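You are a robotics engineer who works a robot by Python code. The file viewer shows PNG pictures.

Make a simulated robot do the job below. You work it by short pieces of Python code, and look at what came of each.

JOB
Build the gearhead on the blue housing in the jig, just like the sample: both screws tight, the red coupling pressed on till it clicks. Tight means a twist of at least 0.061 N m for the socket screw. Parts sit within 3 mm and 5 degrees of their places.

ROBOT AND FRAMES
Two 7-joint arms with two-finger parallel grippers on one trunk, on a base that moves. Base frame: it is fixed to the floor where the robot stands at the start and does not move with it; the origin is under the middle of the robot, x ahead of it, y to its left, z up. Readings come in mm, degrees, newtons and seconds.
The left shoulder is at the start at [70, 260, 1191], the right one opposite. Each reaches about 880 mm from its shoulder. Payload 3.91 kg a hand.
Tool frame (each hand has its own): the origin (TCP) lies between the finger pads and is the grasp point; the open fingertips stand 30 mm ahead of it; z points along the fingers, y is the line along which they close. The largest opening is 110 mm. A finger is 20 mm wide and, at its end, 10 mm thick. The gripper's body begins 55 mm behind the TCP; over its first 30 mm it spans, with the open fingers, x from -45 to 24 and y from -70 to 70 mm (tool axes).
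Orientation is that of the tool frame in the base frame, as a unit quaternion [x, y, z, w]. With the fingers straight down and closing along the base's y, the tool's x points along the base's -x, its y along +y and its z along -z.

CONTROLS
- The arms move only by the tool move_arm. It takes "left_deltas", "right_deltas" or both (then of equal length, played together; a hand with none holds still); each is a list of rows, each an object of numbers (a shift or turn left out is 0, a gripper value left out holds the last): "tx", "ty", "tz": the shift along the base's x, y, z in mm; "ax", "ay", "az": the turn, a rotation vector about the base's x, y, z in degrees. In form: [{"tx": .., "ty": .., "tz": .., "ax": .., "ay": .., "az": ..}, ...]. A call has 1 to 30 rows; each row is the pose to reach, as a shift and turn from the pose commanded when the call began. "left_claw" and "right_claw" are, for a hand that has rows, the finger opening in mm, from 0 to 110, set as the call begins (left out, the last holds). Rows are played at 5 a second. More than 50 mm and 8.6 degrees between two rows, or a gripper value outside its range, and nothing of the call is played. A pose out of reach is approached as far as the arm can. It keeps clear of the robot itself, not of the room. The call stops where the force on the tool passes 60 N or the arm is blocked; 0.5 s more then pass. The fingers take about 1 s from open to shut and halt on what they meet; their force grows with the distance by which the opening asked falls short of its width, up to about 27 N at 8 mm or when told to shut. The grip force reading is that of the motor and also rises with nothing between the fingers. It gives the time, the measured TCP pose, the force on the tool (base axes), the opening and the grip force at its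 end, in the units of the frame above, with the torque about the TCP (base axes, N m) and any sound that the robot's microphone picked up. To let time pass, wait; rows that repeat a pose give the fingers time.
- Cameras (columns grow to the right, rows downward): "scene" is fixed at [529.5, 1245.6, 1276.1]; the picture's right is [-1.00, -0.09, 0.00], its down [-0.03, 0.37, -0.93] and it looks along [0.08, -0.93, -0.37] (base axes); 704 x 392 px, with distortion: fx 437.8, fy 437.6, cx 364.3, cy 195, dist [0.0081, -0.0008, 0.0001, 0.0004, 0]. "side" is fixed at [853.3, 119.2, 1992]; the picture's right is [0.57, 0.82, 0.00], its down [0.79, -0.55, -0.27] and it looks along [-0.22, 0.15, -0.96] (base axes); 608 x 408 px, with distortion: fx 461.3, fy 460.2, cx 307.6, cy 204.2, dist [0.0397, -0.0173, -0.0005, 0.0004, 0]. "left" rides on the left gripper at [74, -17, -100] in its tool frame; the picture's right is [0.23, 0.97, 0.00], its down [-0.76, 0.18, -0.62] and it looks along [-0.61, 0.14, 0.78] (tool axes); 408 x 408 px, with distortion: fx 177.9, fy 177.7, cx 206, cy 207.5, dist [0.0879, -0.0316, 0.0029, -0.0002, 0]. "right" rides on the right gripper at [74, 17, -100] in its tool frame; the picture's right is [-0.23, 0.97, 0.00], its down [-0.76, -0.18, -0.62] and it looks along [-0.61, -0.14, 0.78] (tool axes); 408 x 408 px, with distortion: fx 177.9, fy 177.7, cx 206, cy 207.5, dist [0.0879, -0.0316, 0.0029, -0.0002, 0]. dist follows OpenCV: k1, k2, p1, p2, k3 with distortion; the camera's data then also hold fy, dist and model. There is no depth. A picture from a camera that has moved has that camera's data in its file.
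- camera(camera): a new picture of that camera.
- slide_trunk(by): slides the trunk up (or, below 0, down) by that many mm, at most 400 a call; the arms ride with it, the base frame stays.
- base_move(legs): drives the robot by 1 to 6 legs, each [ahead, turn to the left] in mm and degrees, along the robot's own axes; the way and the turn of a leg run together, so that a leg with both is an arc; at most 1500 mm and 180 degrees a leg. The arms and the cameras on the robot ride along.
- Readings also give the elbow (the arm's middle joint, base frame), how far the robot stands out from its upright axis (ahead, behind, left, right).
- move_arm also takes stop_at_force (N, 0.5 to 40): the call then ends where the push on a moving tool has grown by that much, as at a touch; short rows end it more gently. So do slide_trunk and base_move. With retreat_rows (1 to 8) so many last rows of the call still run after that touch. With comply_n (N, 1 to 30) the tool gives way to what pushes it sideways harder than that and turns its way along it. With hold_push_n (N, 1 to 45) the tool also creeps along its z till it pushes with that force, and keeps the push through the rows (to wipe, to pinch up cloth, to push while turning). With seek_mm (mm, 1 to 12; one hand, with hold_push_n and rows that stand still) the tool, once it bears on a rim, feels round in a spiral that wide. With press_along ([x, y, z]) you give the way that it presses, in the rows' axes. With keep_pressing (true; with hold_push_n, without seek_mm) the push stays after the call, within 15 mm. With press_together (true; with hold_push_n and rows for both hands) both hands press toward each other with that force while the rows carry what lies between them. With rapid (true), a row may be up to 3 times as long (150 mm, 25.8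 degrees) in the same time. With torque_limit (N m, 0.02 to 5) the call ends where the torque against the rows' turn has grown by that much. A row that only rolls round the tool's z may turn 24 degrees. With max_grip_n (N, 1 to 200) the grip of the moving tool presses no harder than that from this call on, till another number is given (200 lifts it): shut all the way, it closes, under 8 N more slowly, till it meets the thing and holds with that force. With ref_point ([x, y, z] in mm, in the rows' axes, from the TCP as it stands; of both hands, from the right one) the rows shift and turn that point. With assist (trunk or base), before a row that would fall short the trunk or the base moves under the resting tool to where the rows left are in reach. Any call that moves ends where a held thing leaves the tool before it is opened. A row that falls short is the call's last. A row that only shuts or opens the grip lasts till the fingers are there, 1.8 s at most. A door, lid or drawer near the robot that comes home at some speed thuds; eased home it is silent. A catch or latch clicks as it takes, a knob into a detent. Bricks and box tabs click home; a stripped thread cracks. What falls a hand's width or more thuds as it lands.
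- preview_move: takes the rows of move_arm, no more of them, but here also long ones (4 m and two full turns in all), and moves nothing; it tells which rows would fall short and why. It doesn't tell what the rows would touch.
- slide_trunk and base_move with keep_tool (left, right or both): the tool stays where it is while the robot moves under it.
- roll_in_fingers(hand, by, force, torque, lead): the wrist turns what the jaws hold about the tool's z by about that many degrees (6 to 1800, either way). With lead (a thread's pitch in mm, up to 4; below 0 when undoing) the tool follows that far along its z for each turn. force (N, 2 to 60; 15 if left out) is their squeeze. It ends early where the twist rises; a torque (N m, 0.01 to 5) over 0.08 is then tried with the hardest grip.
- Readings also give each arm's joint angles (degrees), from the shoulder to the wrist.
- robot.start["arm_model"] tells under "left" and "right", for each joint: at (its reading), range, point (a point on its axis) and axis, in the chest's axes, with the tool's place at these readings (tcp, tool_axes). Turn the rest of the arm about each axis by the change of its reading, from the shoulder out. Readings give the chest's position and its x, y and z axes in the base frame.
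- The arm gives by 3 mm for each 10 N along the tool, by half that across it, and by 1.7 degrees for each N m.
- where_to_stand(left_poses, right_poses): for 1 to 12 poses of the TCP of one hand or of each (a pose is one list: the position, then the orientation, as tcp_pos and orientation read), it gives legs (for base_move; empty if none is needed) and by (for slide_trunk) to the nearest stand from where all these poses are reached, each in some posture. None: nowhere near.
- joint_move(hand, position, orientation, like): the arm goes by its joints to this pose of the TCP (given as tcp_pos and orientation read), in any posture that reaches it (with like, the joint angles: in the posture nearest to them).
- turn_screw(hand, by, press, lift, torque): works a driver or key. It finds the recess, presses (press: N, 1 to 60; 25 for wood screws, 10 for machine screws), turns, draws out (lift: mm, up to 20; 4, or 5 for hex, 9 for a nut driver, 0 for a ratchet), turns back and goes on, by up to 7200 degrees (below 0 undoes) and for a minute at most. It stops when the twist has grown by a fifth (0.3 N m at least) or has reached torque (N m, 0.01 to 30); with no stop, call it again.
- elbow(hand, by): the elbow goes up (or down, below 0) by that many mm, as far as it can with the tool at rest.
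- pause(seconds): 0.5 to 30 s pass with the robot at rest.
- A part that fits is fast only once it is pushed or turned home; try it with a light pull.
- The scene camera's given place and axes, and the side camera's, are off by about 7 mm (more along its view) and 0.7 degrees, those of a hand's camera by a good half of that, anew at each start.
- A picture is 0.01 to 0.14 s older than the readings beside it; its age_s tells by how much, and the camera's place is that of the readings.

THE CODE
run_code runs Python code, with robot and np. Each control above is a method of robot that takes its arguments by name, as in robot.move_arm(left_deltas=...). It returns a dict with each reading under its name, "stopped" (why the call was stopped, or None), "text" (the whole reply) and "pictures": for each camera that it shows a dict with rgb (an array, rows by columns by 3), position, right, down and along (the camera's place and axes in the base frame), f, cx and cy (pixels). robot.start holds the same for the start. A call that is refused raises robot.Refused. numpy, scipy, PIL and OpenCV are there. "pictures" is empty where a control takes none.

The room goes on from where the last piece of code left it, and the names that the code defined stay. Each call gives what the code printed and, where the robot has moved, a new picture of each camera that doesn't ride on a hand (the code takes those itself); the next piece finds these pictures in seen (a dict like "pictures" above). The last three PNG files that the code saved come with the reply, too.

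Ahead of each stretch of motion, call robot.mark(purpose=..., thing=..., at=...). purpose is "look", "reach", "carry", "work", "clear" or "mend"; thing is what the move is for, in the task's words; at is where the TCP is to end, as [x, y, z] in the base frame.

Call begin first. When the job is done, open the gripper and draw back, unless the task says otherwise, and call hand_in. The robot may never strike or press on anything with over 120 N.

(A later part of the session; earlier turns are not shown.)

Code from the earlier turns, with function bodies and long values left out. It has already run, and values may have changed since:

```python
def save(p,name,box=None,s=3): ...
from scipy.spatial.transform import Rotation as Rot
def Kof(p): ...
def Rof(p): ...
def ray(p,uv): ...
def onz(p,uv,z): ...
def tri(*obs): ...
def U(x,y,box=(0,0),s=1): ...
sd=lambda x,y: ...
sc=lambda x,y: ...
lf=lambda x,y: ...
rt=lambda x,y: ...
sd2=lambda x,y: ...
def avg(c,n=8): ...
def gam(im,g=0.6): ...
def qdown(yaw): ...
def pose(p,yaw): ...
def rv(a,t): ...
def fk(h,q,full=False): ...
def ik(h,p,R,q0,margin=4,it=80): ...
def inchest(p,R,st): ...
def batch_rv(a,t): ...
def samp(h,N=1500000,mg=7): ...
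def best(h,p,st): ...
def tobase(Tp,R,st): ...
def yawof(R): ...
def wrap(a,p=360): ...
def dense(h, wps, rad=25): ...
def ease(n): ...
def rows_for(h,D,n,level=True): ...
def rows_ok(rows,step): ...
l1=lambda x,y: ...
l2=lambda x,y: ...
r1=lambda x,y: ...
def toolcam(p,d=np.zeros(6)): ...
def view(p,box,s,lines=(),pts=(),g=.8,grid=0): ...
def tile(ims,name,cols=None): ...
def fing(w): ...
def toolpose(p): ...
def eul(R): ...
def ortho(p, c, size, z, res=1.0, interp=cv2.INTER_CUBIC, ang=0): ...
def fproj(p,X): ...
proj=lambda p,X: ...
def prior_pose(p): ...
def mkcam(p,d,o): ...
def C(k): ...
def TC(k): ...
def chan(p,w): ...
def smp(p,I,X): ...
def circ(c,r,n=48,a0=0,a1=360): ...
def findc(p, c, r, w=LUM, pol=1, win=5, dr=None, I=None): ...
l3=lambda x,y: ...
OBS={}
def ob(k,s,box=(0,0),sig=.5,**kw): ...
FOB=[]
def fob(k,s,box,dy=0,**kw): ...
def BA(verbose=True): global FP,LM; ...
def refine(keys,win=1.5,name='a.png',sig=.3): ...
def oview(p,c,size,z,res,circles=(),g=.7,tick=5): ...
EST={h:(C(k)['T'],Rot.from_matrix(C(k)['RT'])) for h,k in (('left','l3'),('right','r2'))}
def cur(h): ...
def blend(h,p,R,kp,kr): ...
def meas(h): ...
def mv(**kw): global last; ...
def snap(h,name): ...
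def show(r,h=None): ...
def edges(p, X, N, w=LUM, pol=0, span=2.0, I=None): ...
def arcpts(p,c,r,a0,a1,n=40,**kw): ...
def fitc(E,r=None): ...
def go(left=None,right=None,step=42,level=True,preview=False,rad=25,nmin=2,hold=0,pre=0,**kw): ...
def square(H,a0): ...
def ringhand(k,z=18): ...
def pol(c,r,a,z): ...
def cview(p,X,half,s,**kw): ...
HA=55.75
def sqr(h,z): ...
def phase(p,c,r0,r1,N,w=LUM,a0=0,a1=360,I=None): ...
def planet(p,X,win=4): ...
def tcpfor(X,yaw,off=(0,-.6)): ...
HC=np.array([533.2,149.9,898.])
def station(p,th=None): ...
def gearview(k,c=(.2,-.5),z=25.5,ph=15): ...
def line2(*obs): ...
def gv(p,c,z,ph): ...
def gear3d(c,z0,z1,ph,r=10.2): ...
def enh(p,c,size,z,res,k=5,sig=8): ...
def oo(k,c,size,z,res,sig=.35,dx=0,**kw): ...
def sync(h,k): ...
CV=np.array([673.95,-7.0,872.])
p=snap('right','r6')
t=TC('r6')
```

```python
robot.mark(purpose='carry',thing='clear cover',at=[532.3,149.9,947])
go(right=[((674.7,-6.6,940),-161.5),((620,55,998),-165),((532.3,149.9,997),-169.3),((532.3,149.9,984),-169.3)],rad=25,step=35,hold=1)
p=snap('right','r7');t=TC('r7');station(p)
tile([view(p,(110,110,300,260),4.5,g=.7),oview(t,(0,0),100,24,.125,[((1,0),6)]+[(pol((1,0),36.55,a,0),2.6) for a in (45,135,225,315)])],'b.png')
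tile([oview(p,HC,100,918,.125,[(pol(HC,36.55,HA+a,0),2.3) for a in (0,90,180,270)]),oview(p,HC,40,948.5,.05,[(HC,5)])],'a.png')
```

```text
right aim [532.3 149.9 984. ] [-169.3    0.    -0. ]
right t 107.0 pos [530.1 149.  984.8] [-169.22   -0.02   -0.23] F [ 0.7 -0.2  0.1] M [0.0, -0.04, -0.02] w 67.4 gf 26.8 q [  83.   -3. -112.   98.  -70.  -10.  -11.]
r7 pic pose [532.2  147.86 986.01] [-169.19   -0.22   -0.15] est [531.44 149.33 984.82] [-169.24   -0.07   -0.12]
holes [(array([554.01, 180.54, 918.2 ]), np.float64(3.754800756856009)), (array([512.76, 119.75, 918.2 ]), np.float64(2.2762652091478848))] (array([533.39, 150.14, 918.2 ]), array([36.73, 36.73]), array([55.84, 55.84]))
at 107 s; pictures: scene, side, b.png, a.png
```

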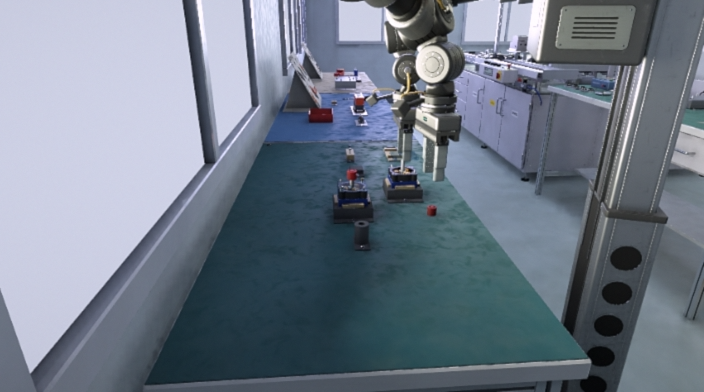

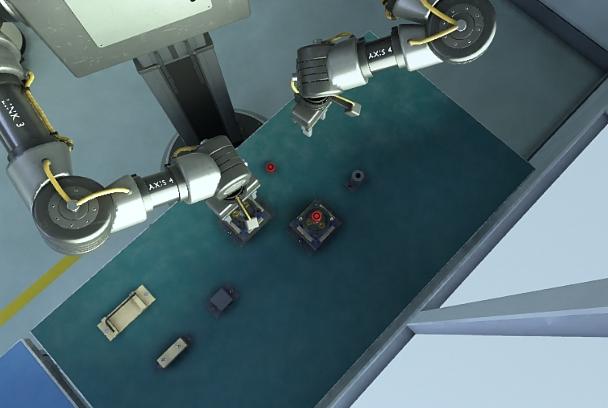

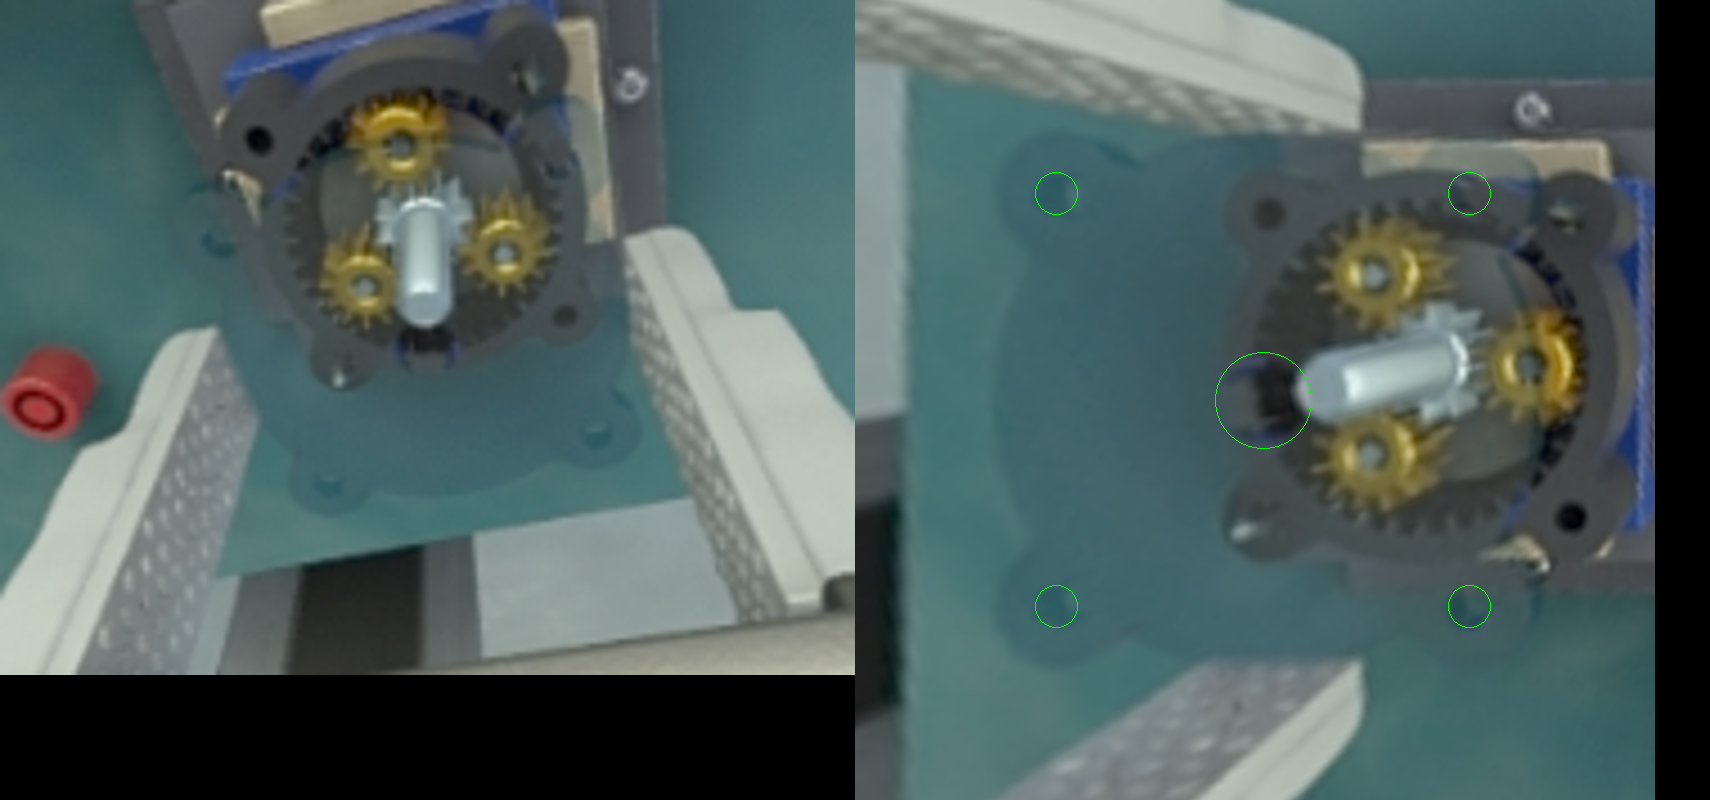

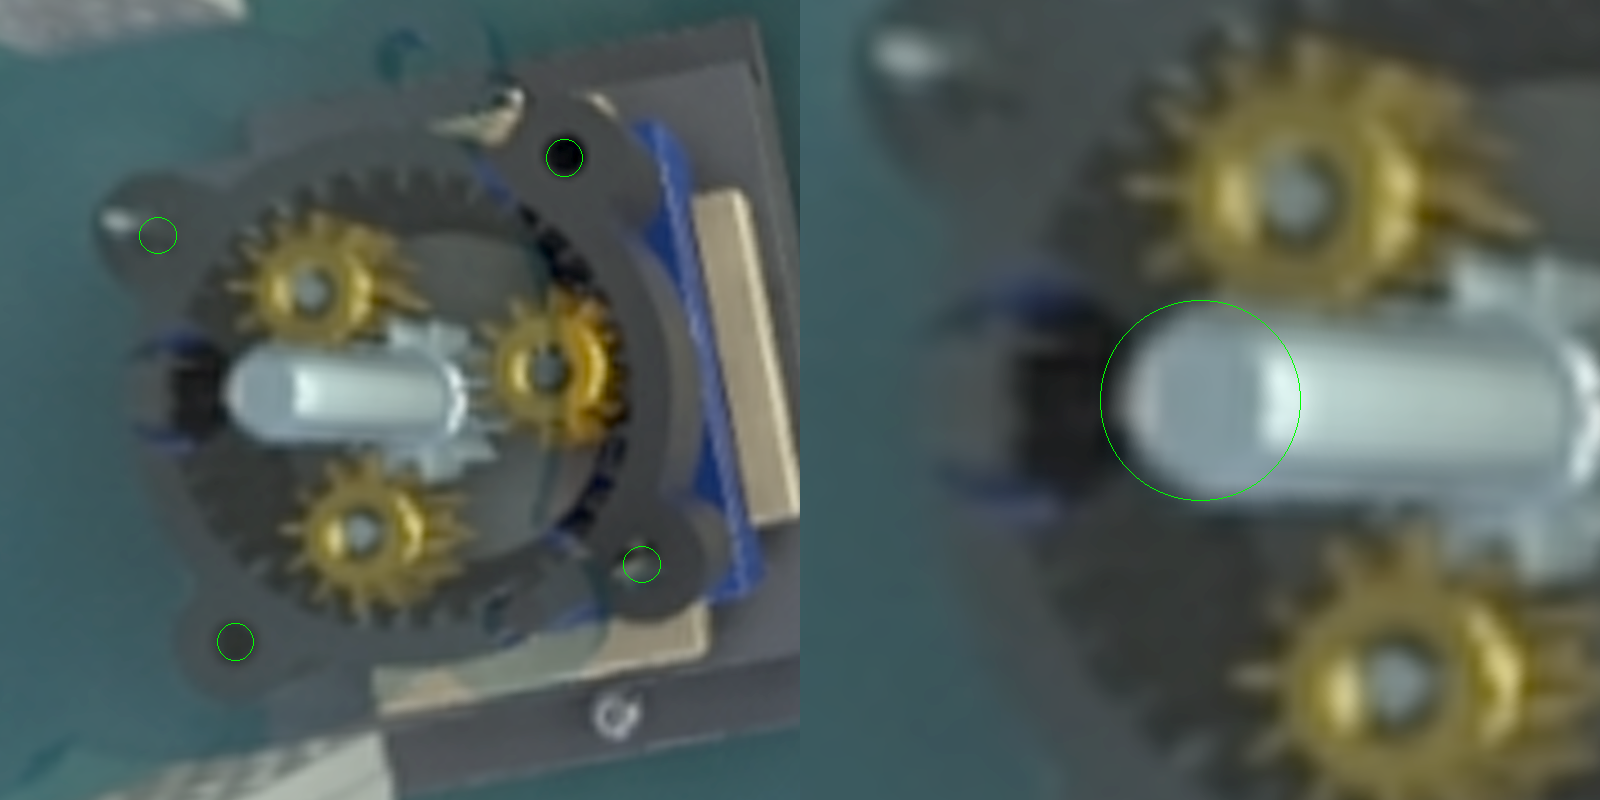

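```python
def centre(p):
    H=[findc(p,pol(HC,36.55,HA+a,918),2.3,win=2.) for a in (0,180)];c,r_,a=square([x[0] for x in H],HA);print('centre',c,r_,a,[round(x[1],1) for x in H]);return c
go(right=[((532.2,149.8,980),-169.3)],step=3)
p=snap('right','r8');T2=tcpfor(centre(p),-169.3,(.95,0));print(T2)
assert np.linalg.norm(T2-cur('right')[0][:2])<2
go(right=[((*T2,979),-169.3),((*T2,956.5),-169.3)],step=4,rad=.5,stop_at_force=3)
p=snap('right','r9');T2=tcpfor(centre(p),-169.3,(.95,0));print(T2);t=TC('r9')
tile([oview(p,HC,100,918,.125,[(pol(HC,36.55,HA+a,0),2.3) for a in (0,90,180,270)]),oview(t,(0,0),100,24,.125,[((1,0),6)]+[(pol((1,0),36.55,a,0),2.6) for a in (45,135,225,315)])],'b.png')
```

```text
right aim [532.2 149.8 980. ] [-169.3    0.    -0. ]
right t 108.1 pos [531.8 150.1 980. ] [-169.09    0.16    0.45] F [1.  0.3 0. ] M [0.0, -0.02, 0.02] w 67.4 gf 27.2 q [  82.   -3. -112.   97.  -69.  -10.  -12.]
r8 pic pose [533.01 147.47 978.95] [-169.13   -0.05    0.36] est [532.33 149.5  979.63] [-169.21    0.02    0.2 ]
centre [533.21 149.64 918.  ] [36.83 36.83] [55.65 55.65] [np.float64(3.6), np.float64(2.2)]
[532.28 149.46]
right aim [532.28 149.46 956.5 ] [-169.3    0.    -0. ]
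right t 110.1 pos [532.7 150.5 955.1] [-169.45   -0.01   -0.11] F [ 0.1 -0.7 -0.3] M [-0.03, 0.01, -0.02] w 67.4 gf 27.3 q [  80.   -4. -113.   94.  -68.  -11.  -14.]
r9 pic pose [532.58 149.28 957.75] [-169.33    0.03    0.15] est [532.37 149.91 956.62] [-169.34    0.01    0.02]
centre [533.1  148.64 918.  ] [36.7 36.7] [55.62 55.62] [np.float64(2.1), np.float64(2.3)]
[532.17 148.46]
at 110 s; pictures: scene, side, b.png
```

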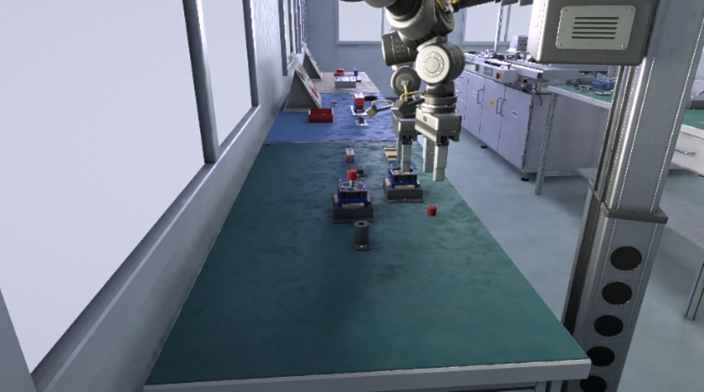

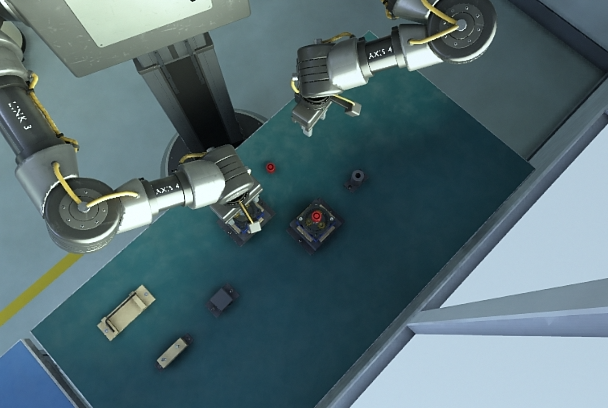

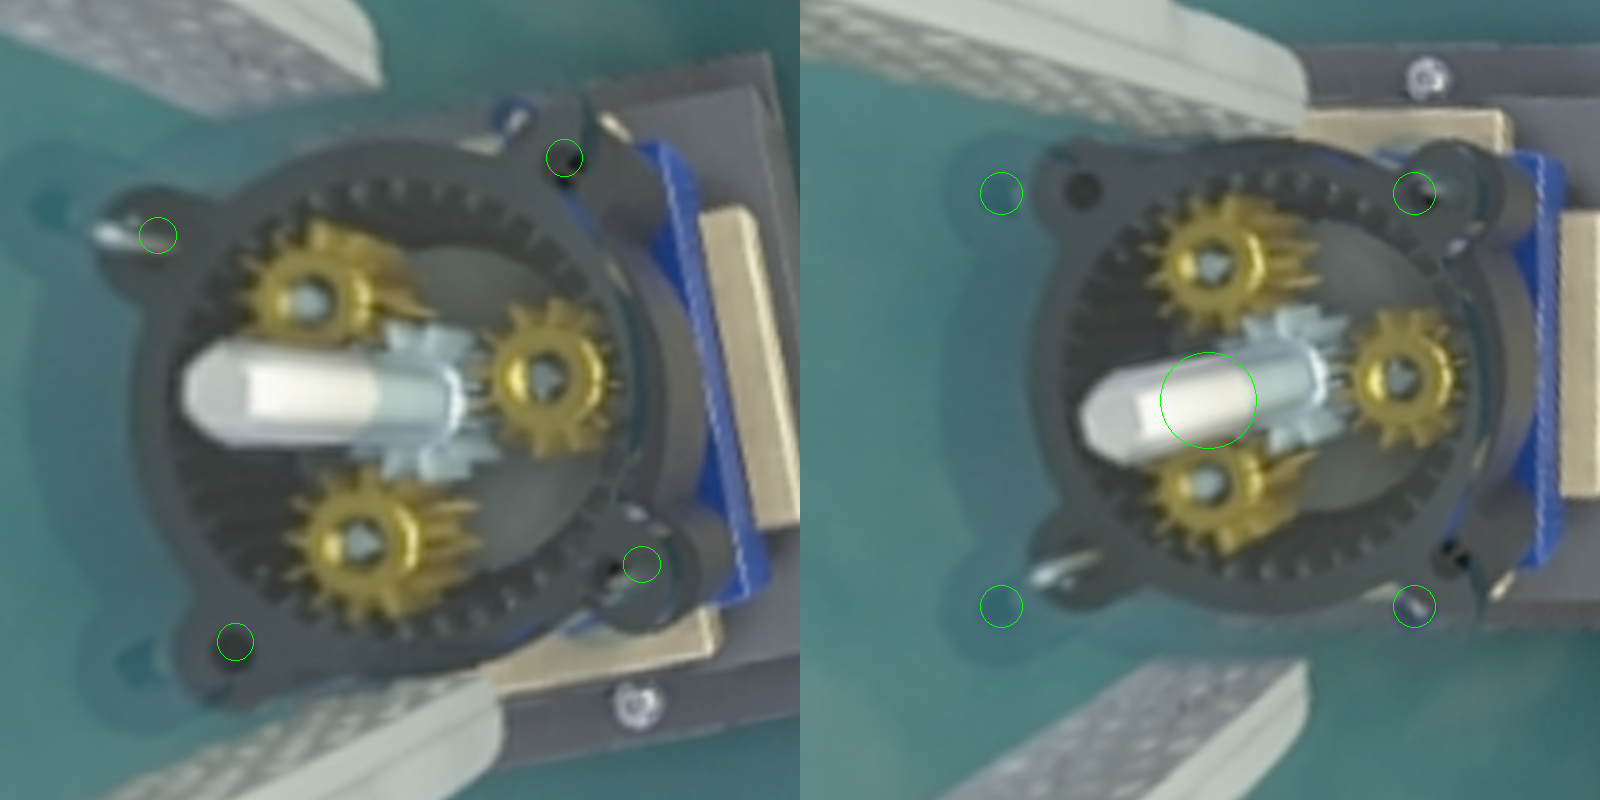

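```python
go(right=[((532.2,148.6,956),-169.4),((532.2,148.6,946.5),-169.4)],step=2.5,rad=.5,stop_at_force=4)
p=snap('right','r10');centre(p);t=TC('r10')
tile([oview(p,HC,100,922.5,.125,[(pol(HC,36.55,HA+a,0),2.3) for a in (0,90,180,270)]),oview(t,(0,0),100,24,.125,[((1,0),6)]+[(pol((1,0),36.55,a,0),2.6) for a in (45,135,225,315)])],'b.png')
```

```text
right aim [532.2 148.6 946.5] [-169.4    0.    -0. ]
right t 111.9 pos [532.2 148.2 948.7] [-169.33   -0.01   -0.11] F [-0.3 -0.2  4.1] M [-0.1, -0.06, -0.04] w 67.4 gf 27.7 q [  79.   -4. -114.   93.  -67.  -12.  -15.]
r10 pic pose [532.98 149.01 947.76] [-169.31   -0.03   -0.04] est [532.37 149.03 947.13] [-169.36   -0.01   -0.04]
centre [533.14 149.46 918.  ] [36.6 36.6] [55.74 55.74] [np.float64(2.5), np.float64(2.1)]
at 112 s; pictures: scene, side, b.png
```

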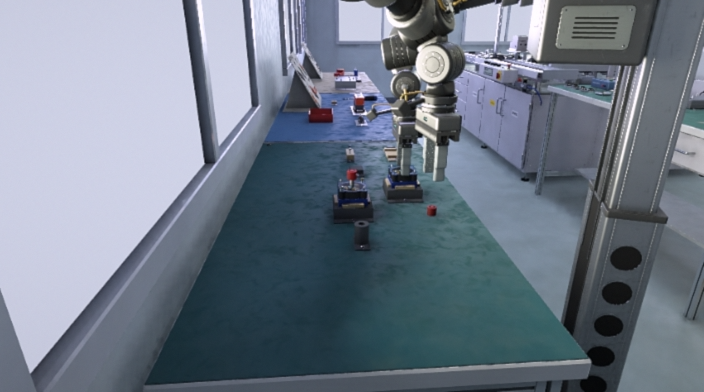

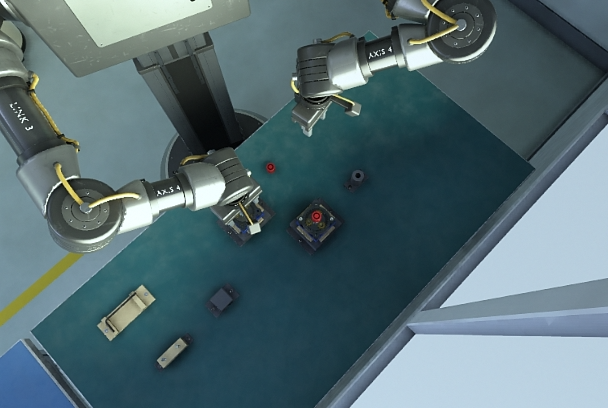

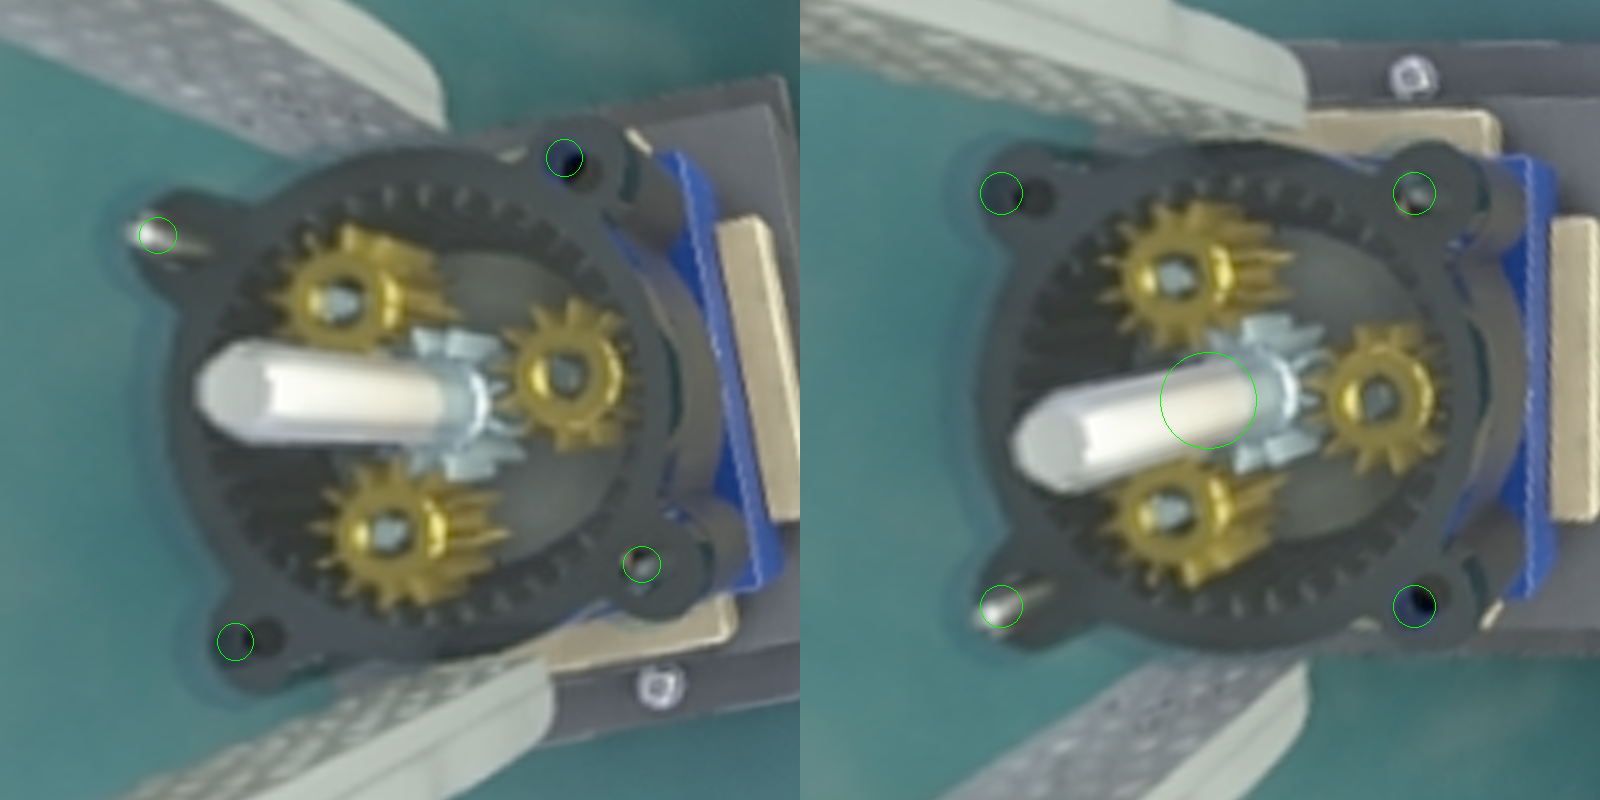

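```python
x,y,z=cur('right')[0]
robot.mark(purpose='clear',thing='clear cover',at=[float(x),float(y),float(z+2)])
mv(right_deltas=[{'tz':.8},{'tz':1.5}],right_claw=80)
p=snap('right','r11');centre(p)
r3=lambda x,y:(C('r3'),U(x,y,(0,0),3));r4=lambda x,y:(C('r4'),U(x,y,(0,0),3))
SA=tri(r3(770,515),r4(1146,416));print(SA);SA=SA[0]
SB=onz(*r3(781,570),SA[2]);print(SB)
tile([oview(p,HC,100,923,.125,[(pol(HC,36.55,HA+a,0),2.3) for a in (0,90,180,270)]),view(C('r4'),(345,112,408,165),13),view(C('r3'),(235,140,285,200),13)],'a.png')
tile([cview(C(k),X,16,14,g=.7) for k,X in (('l3',(670,316,925)),('l1',(670,316,925)),('l2',(670,316,925)),('l6',(670,316,925)),('l1',(629,255,925)),('l2',(629,255,925)),('l6',(629,255,925)))],'b.png',4)
```

```text
right aim [532.37 149.03 948.63] [-169.36   -0.01   -0.04]
right t 112.7 pos [532.2 148.2 948.4] [-169.33   -0.01   -0.11] F [-0.2  0.1  1.1] M [0.0, 0.01, 0.01] w 79.5 gf 0.2 q [  79.   -4. -114.   93.  -67.  -12.  -15.]
r11 pic pose [532.93 149.09 947.4 ] [-169.31    0.     -0.05] est [532.45 149.29 948.17] [-169.34   -0.01   -0.06]
centre [532.49 149.68 918.  ] [37.01 37.01] [55.73 55.73] [np.float64(2.8), np.float64(2.5)]
(array([ 710.03, -142.18,  888.27]), array([0.97, 0.97]))
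[ 717.51 -182.14  888.27]
at 113 s; pictures: scene, side, b.png
```

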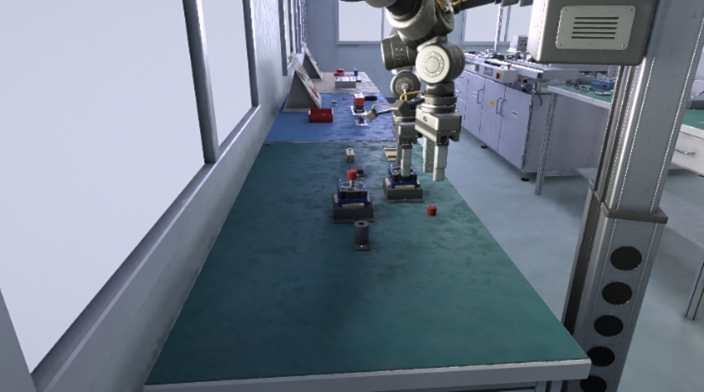

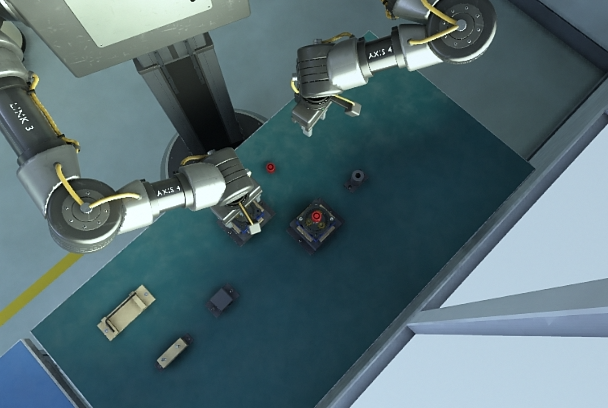

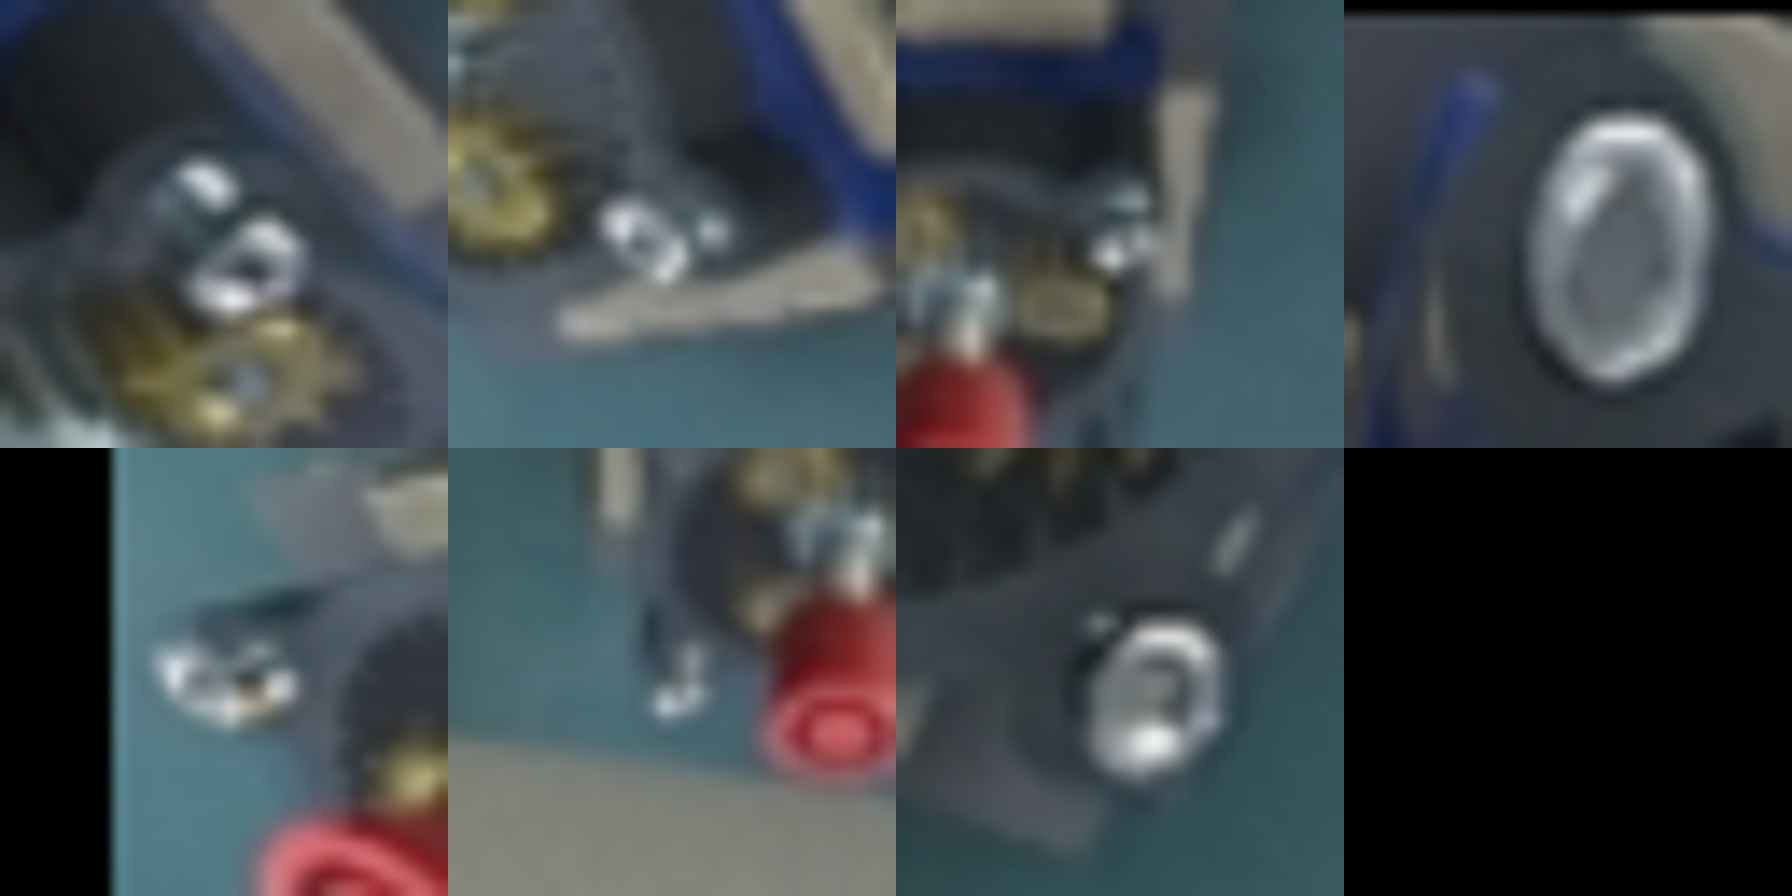

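View /workdir/runs/start0/a.png

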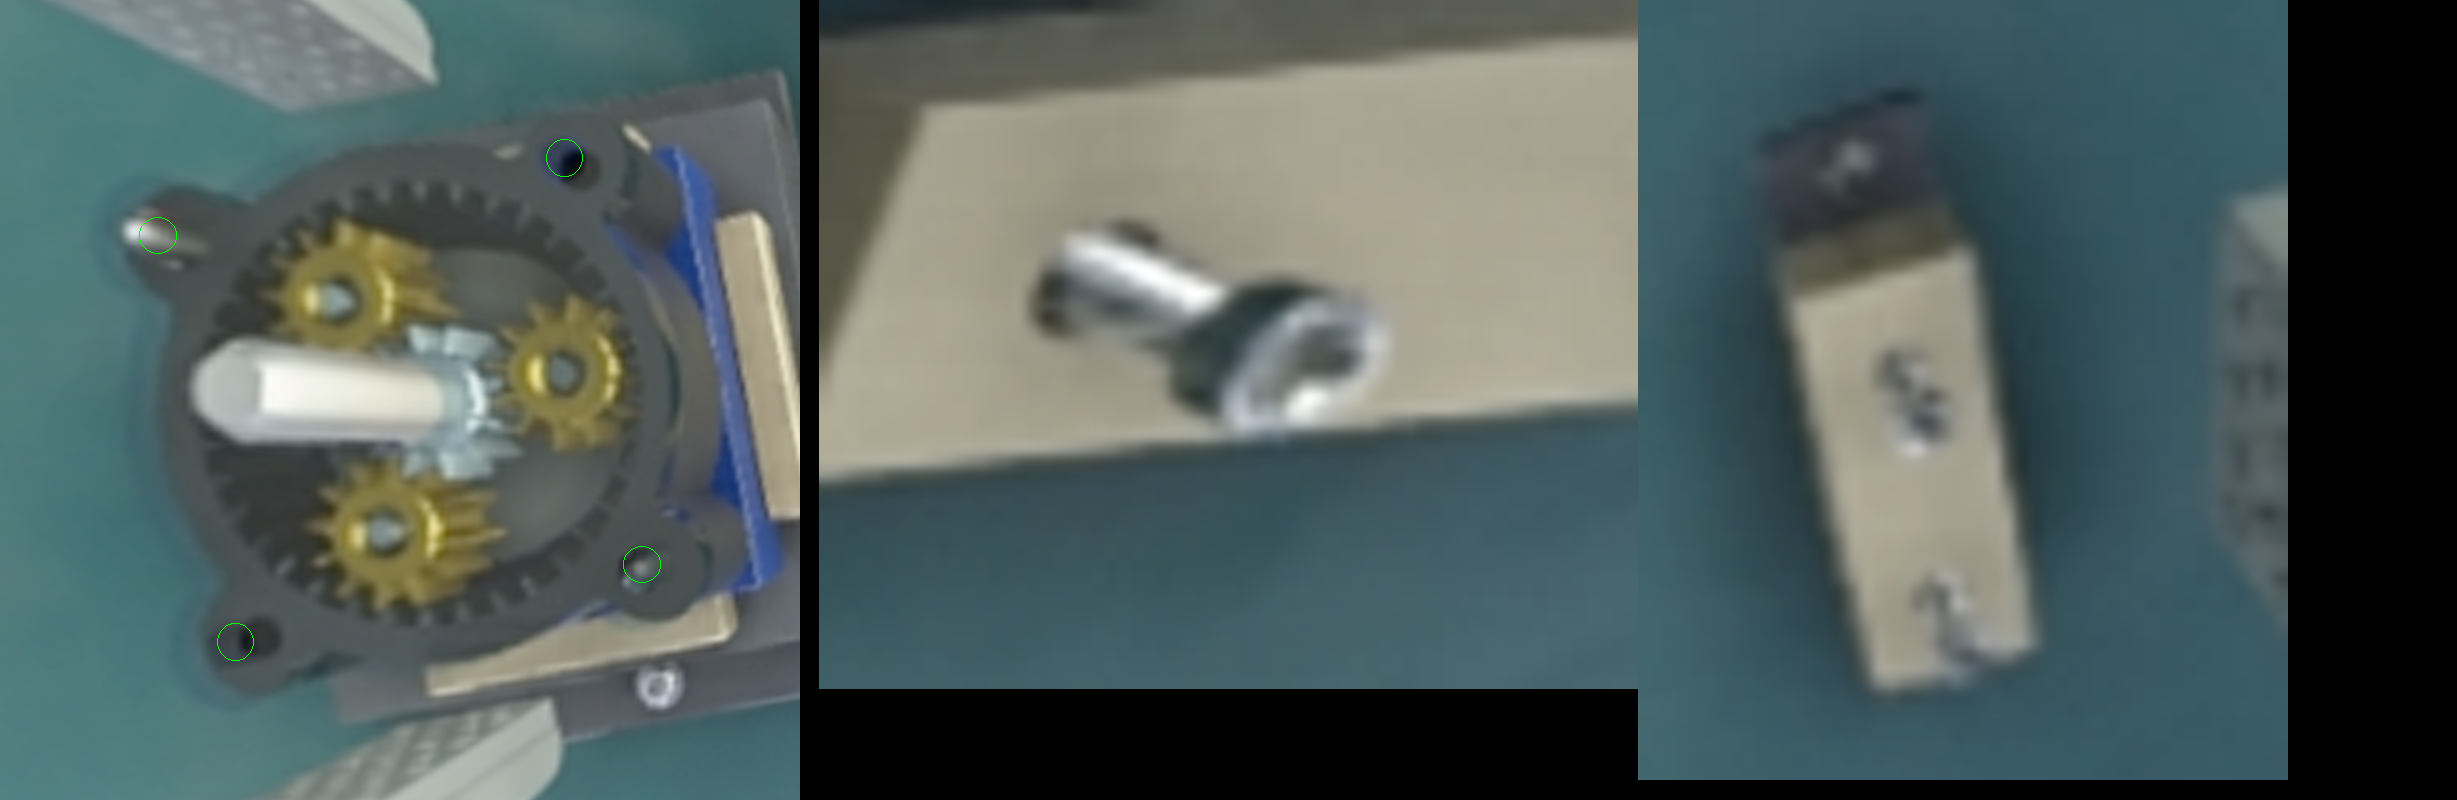

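```python
SA=tri((C('r3'),U(1918-1638,436,(235,140),13)),(C('r4'),U(1305-819,364,(345,112),13)));print(SA);SA=SA[0]
print('entry',tri((C('r3'),U(1902-1638,372,(235,140),13)),(C('r4'),U(1097-819,278,(345,112),13))))
SB=onz(C('r3'),U(1958-1638,668,(235,140),13),SA[2]);print(SB)
x,y,z=cur('right')[0]
robot.mark(purpose='reach',thing='socket screw',at=[float(SA[0]),float(SA[1]),float(SA[2]+26)])
go(right=[((x,y,997),-169.3),((600,45,997),-172),((*SA[:2],965),-180),((*SA[:2],936),-180)],rad=20)
p=snap('right','r12')
tile([view(p,(110,110,330,260),4.5,g=.7),oview(p,SA,30,SA[2],.045,[(SA,4.25)])],'a.png')
```

```text
(array([ 709.3 , -145.44,  886.96]), array([0.04, 0.04]))
entry (array([ 709.92, -142.85,  872.26]), array([0.25, 0.25]))
[ 716.35 -185.79  886.96]
right aim [ 709.3  -145.44  936.  ] [-180.    0.   -0.]
right t 115.8 pos [ 708.3 -145.4  935.1] [-179.89    0.      0.11] F [ 0.4 -0.4  0.2] M [0.01, 0.02, 0.0] w 79.5 gf 0.1 q [  81.   14. -122.   49.  -57.   14.  -58.]
r12 pic pose [ 708.06 -145.1   935.91] [-179.74   -0.08    0.02] est [ 708.52 -144.96  935.6 ] [-179.88   -0.02    0.05]
at 116 s; pictures: scene, side, a.png
```

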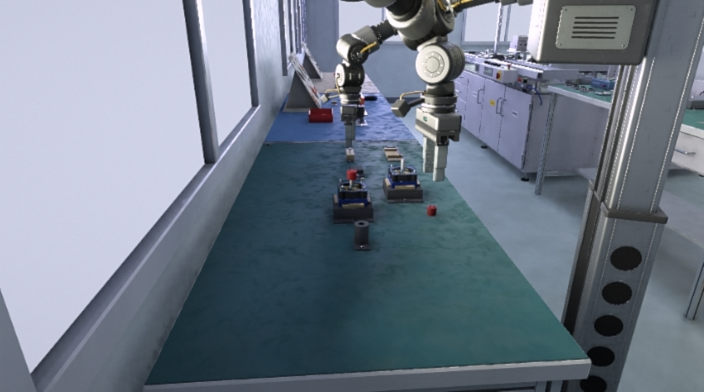

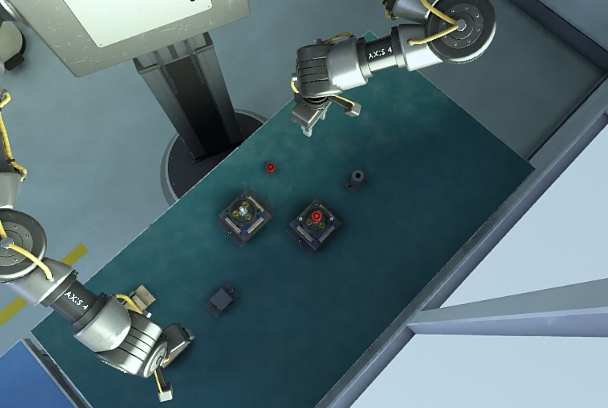

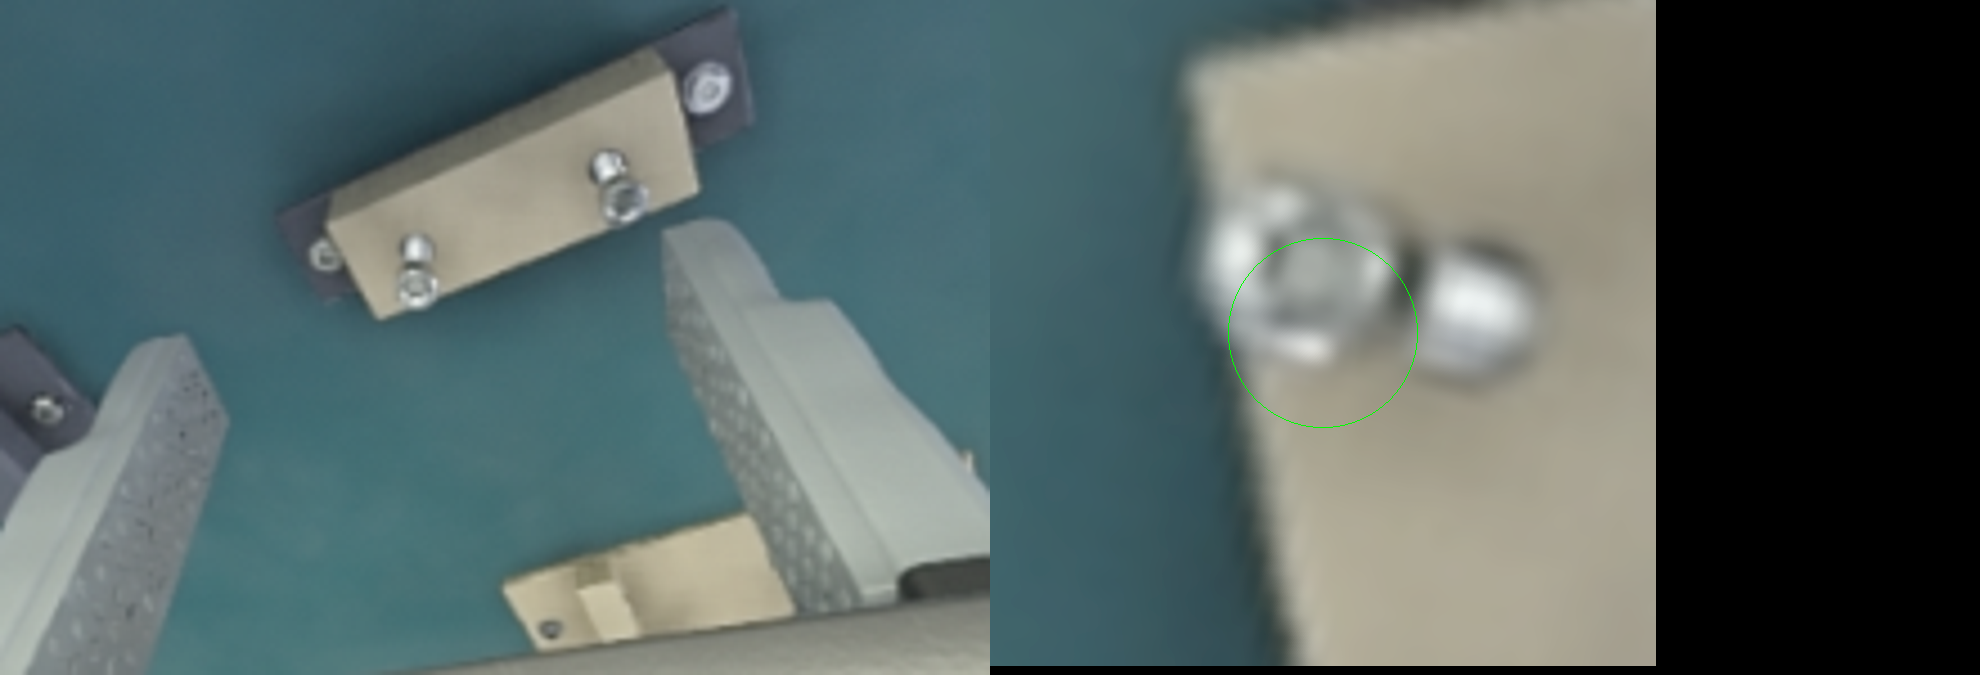

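```python
ob('r12',4.5,(110,110),.3,scA=(418.5,289),scB=(623,203),bkNE=(329,227),bkNW=(379,319),bkSE=(670,72),bkSW=(698,188),bS=(47,408))
ob('r4',13,(345,112),.3,scA=(1305-819,364),bkNE=(926-819,105))
ob('r4',3,(0,0),.5,bkNW=(1026,447))
ob('r3',13,(235,140),.5,scA=(1918-1638,436),scB=(1958-1638,668),bkNE=(1970-1638,246),bkNW=(1797-1638,298),bkSE=(2036-1638,645),bkSW=(1876-1638,692))
refine([('r7','rNE'),('r7','rSW'),('r7','coup')],win=2.5)
fob('r12',4.5,(110,110),mn=(184,334),mf=(229,420),pn=(664,230))
BA(['r3','r4','r12','r7']);sync('right','r12');print(cur('right')[0])
SA=LM['scA'];SB=LM['scB']
def scr(X,r=4.25,h=5,L=17,s=-1): return [circ(X,r),circ(X+[0,0,s*h],r),circ(X+[0,0,s*L],2.5)]
tile([cview(C(k),X-[0,0,8],18,16,lines=scr(X)) for k,X in (('r4',SA),('r12',SA),('r12',SB))],'b.png')
```

```text
r12 [ 0.16 -0.06 -0.01  0.01  0.01  0.04] {'bS': 0.45, 'bkNE': 0.49, 'bkNW': 0.08, 'bkSE': 0.07, 'bkSW': 0.04, 'scA': 0.09, 'scB': 0.12}
r3 [ 0.13 -0.07 -0.01 -0.01 -0.02 -0.01] {'bN': 0.15, 'bS': 0.3, 'bkNE': 0.69, 'bkNW': 0.58, 'bkSE': 0.51, 'bkSW': 0.26, 'cE': 0.13, 'cW': 0.1, 'cov': 0.01, 'sNE': 0.02, 'sNW': 0.19, 'sSE': 0.14, 'sSW': 0.1, 'scA': 0.52, 'scB': 1.05}
r4 [-0.02  0.11 -0.21 -0.05 -0.03 -0.13] {'bN': 0.15, 'bS': 0.34, 'bkNE': 0.31, 'bkNW': 0.36, 'cE': 0.09, 'cW': 0.1, 'coup': 0.11, 'cov': 0.1, 'rNE': 0.14, 'sNE': 0.02, 'sNW': 0.19, 'sSE': 0.1, 'sSW': 0.08, 'scA': 0.14}
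r7 [ 0.08 -0.01 -0.13 -0.01 -0.    0.01] {'coup': 0.11, 'rNE': 0.05, 'rSW': 0.11}
fingers [-0.34  0.26 -0.03  0.33 -0.23 -0.48  0.3  -0.31  0.15 -0.33 -0.17 -0.25 -0.43  0.07  0.21 -0.53 -0.29  0.22  0.09 -0.13  0.25 -0.43  0.16 -0.21
  0.28 -0.03 -0.17  0.28 -0.31  0.21  0.4   0.06 -0.41 -0.41  0.13  0.25 -0.44  0.14  0.37  0.16  0.32  0.59 -0.15  0.17]
CAL {'left': array([-0.96,  1.22,  2.73, -0.5 ,  0.33,  0.26]), 'right': array([-2.92,  0.43,  9.46, -0.17,  0.02,  0.38])} [ 0.9  -0.26 -0.14] 
sd [0.41 0.26 0.85 0.08 0.07 0.05 0.48 0.22 0.83 0.1  0.07 0.06 0.2  0.71 0.08]
bN [668.47  22.63 857.11]; bS [679.78 -36.54 855.8 ]; bkNE [ 718.22 -126.31  871.36]; bkNW [ 695.08 -130.51  871.75]; bkSE [ 731.57 -194.48  872.43]; bkSW [ 708.19 -199.39  870.73]; cE [706.95 -23.37 871.28]; cW [641.07   9.5  874.42]; carr [610.22 439.41 902.37]; coup [458.79 274.14 870.21]; cov [673.82  -6.92 872.83]; hNE [553.61 180.61 898.08]; hSW [512.22 120.07 897.73]; p1 [591.73 583.4  862.55]; p3 [784.86 674.3  864.21]; rNE [553.92 180.62 917.53]; rSW [512.6  119.69 917.5 ]; rgE [553.38 457.72 870.47]; rgN [532.   504.82 870.19]; rgS [506.17 436.37 870.37]; rgW [484.95 483.51 870.29]; ringE [548.52 360.98 870.01]; ringN [527.76 408.37 869.92]; ringS [500.88 340.1  869.68]; ringW [480.17 387.67 869.71]; sNE [689.94  14.19 866.42]; sNW [652.33   7.46 868.01]; sSE [696.25 -22.87 867.08]; sSW [658.93 -29.46 867.78]; scA [ 709.42 -143.27  889.34]; scB [ 716.8  -182.4   888.63]; stop [649.31 284.29 956.76]
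[ 708.68 -145.03  935.58]
at 116 s; pictures: a.png, b.png
```

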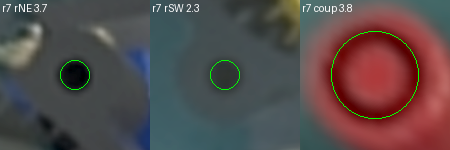

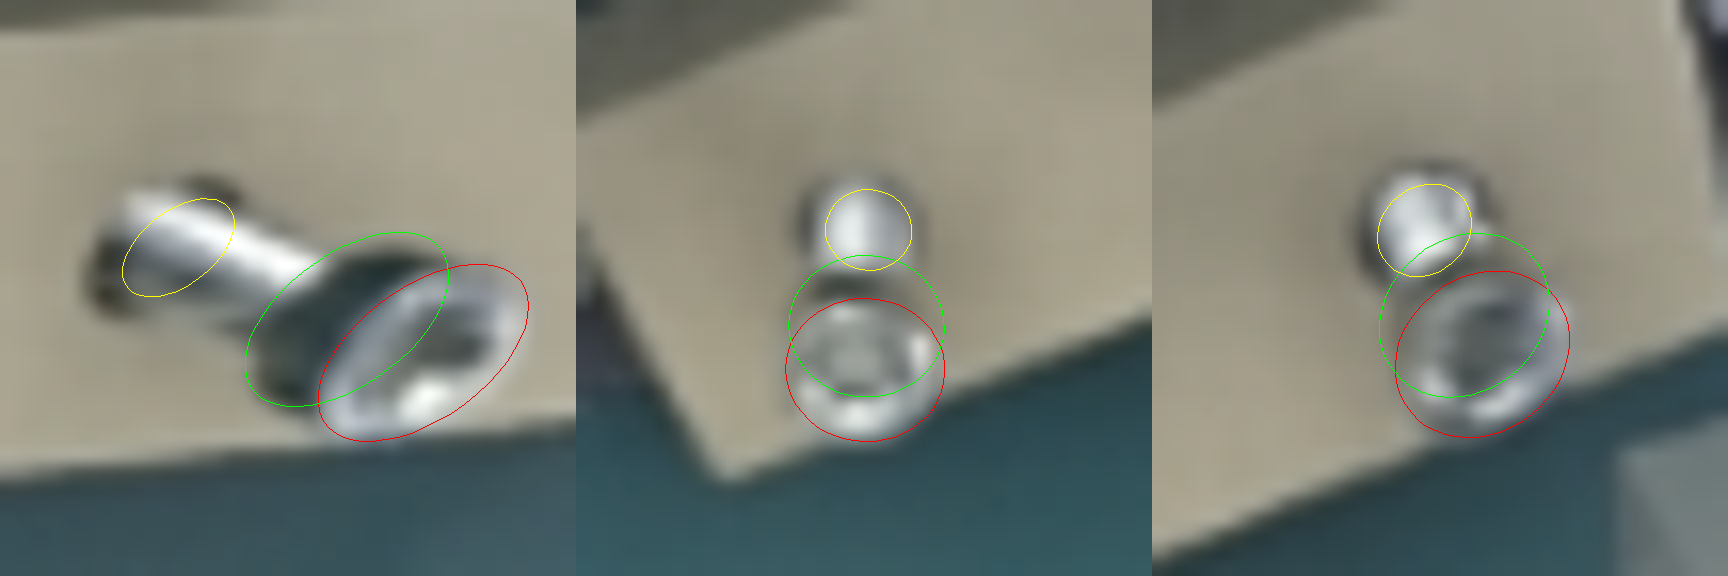

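```python
go(right=[((*SA[:2],930),-180),((*SA[:2],914.5),-180)],step=6,rad=3,right_claw=20,pre=1)
p=snap('right','r13')
tile([cview(p,SA-[0,0,8],35,10,lines=scr(SA)),oview(p,SA,30,SA[2],.045,[(SA,4.25),(p['T'],1)])],'b.png')
```

```text
right aim [ 709.42 -143.27  914.5 ] [-180.    0.   -0.]
right t 118.2 pos [ 710.6 -142.9  914.3] [179.89   0.    -0.  ] F [ 0.  -0.2 -0.3] M [0.03, 0.02, -0.02] w 19.7 gf 0.0 q [  78.   12. -123.   44.  -56.   16.  -60.]
r13 pic pose [ 708.89 -145.39  914.78] [179.93  -0.1    0.01] est [ 709.37 -143.49  914.5 ] [179.95  -0.03   0.  ]
at 118 s; pictures: scene, side, b.png
```

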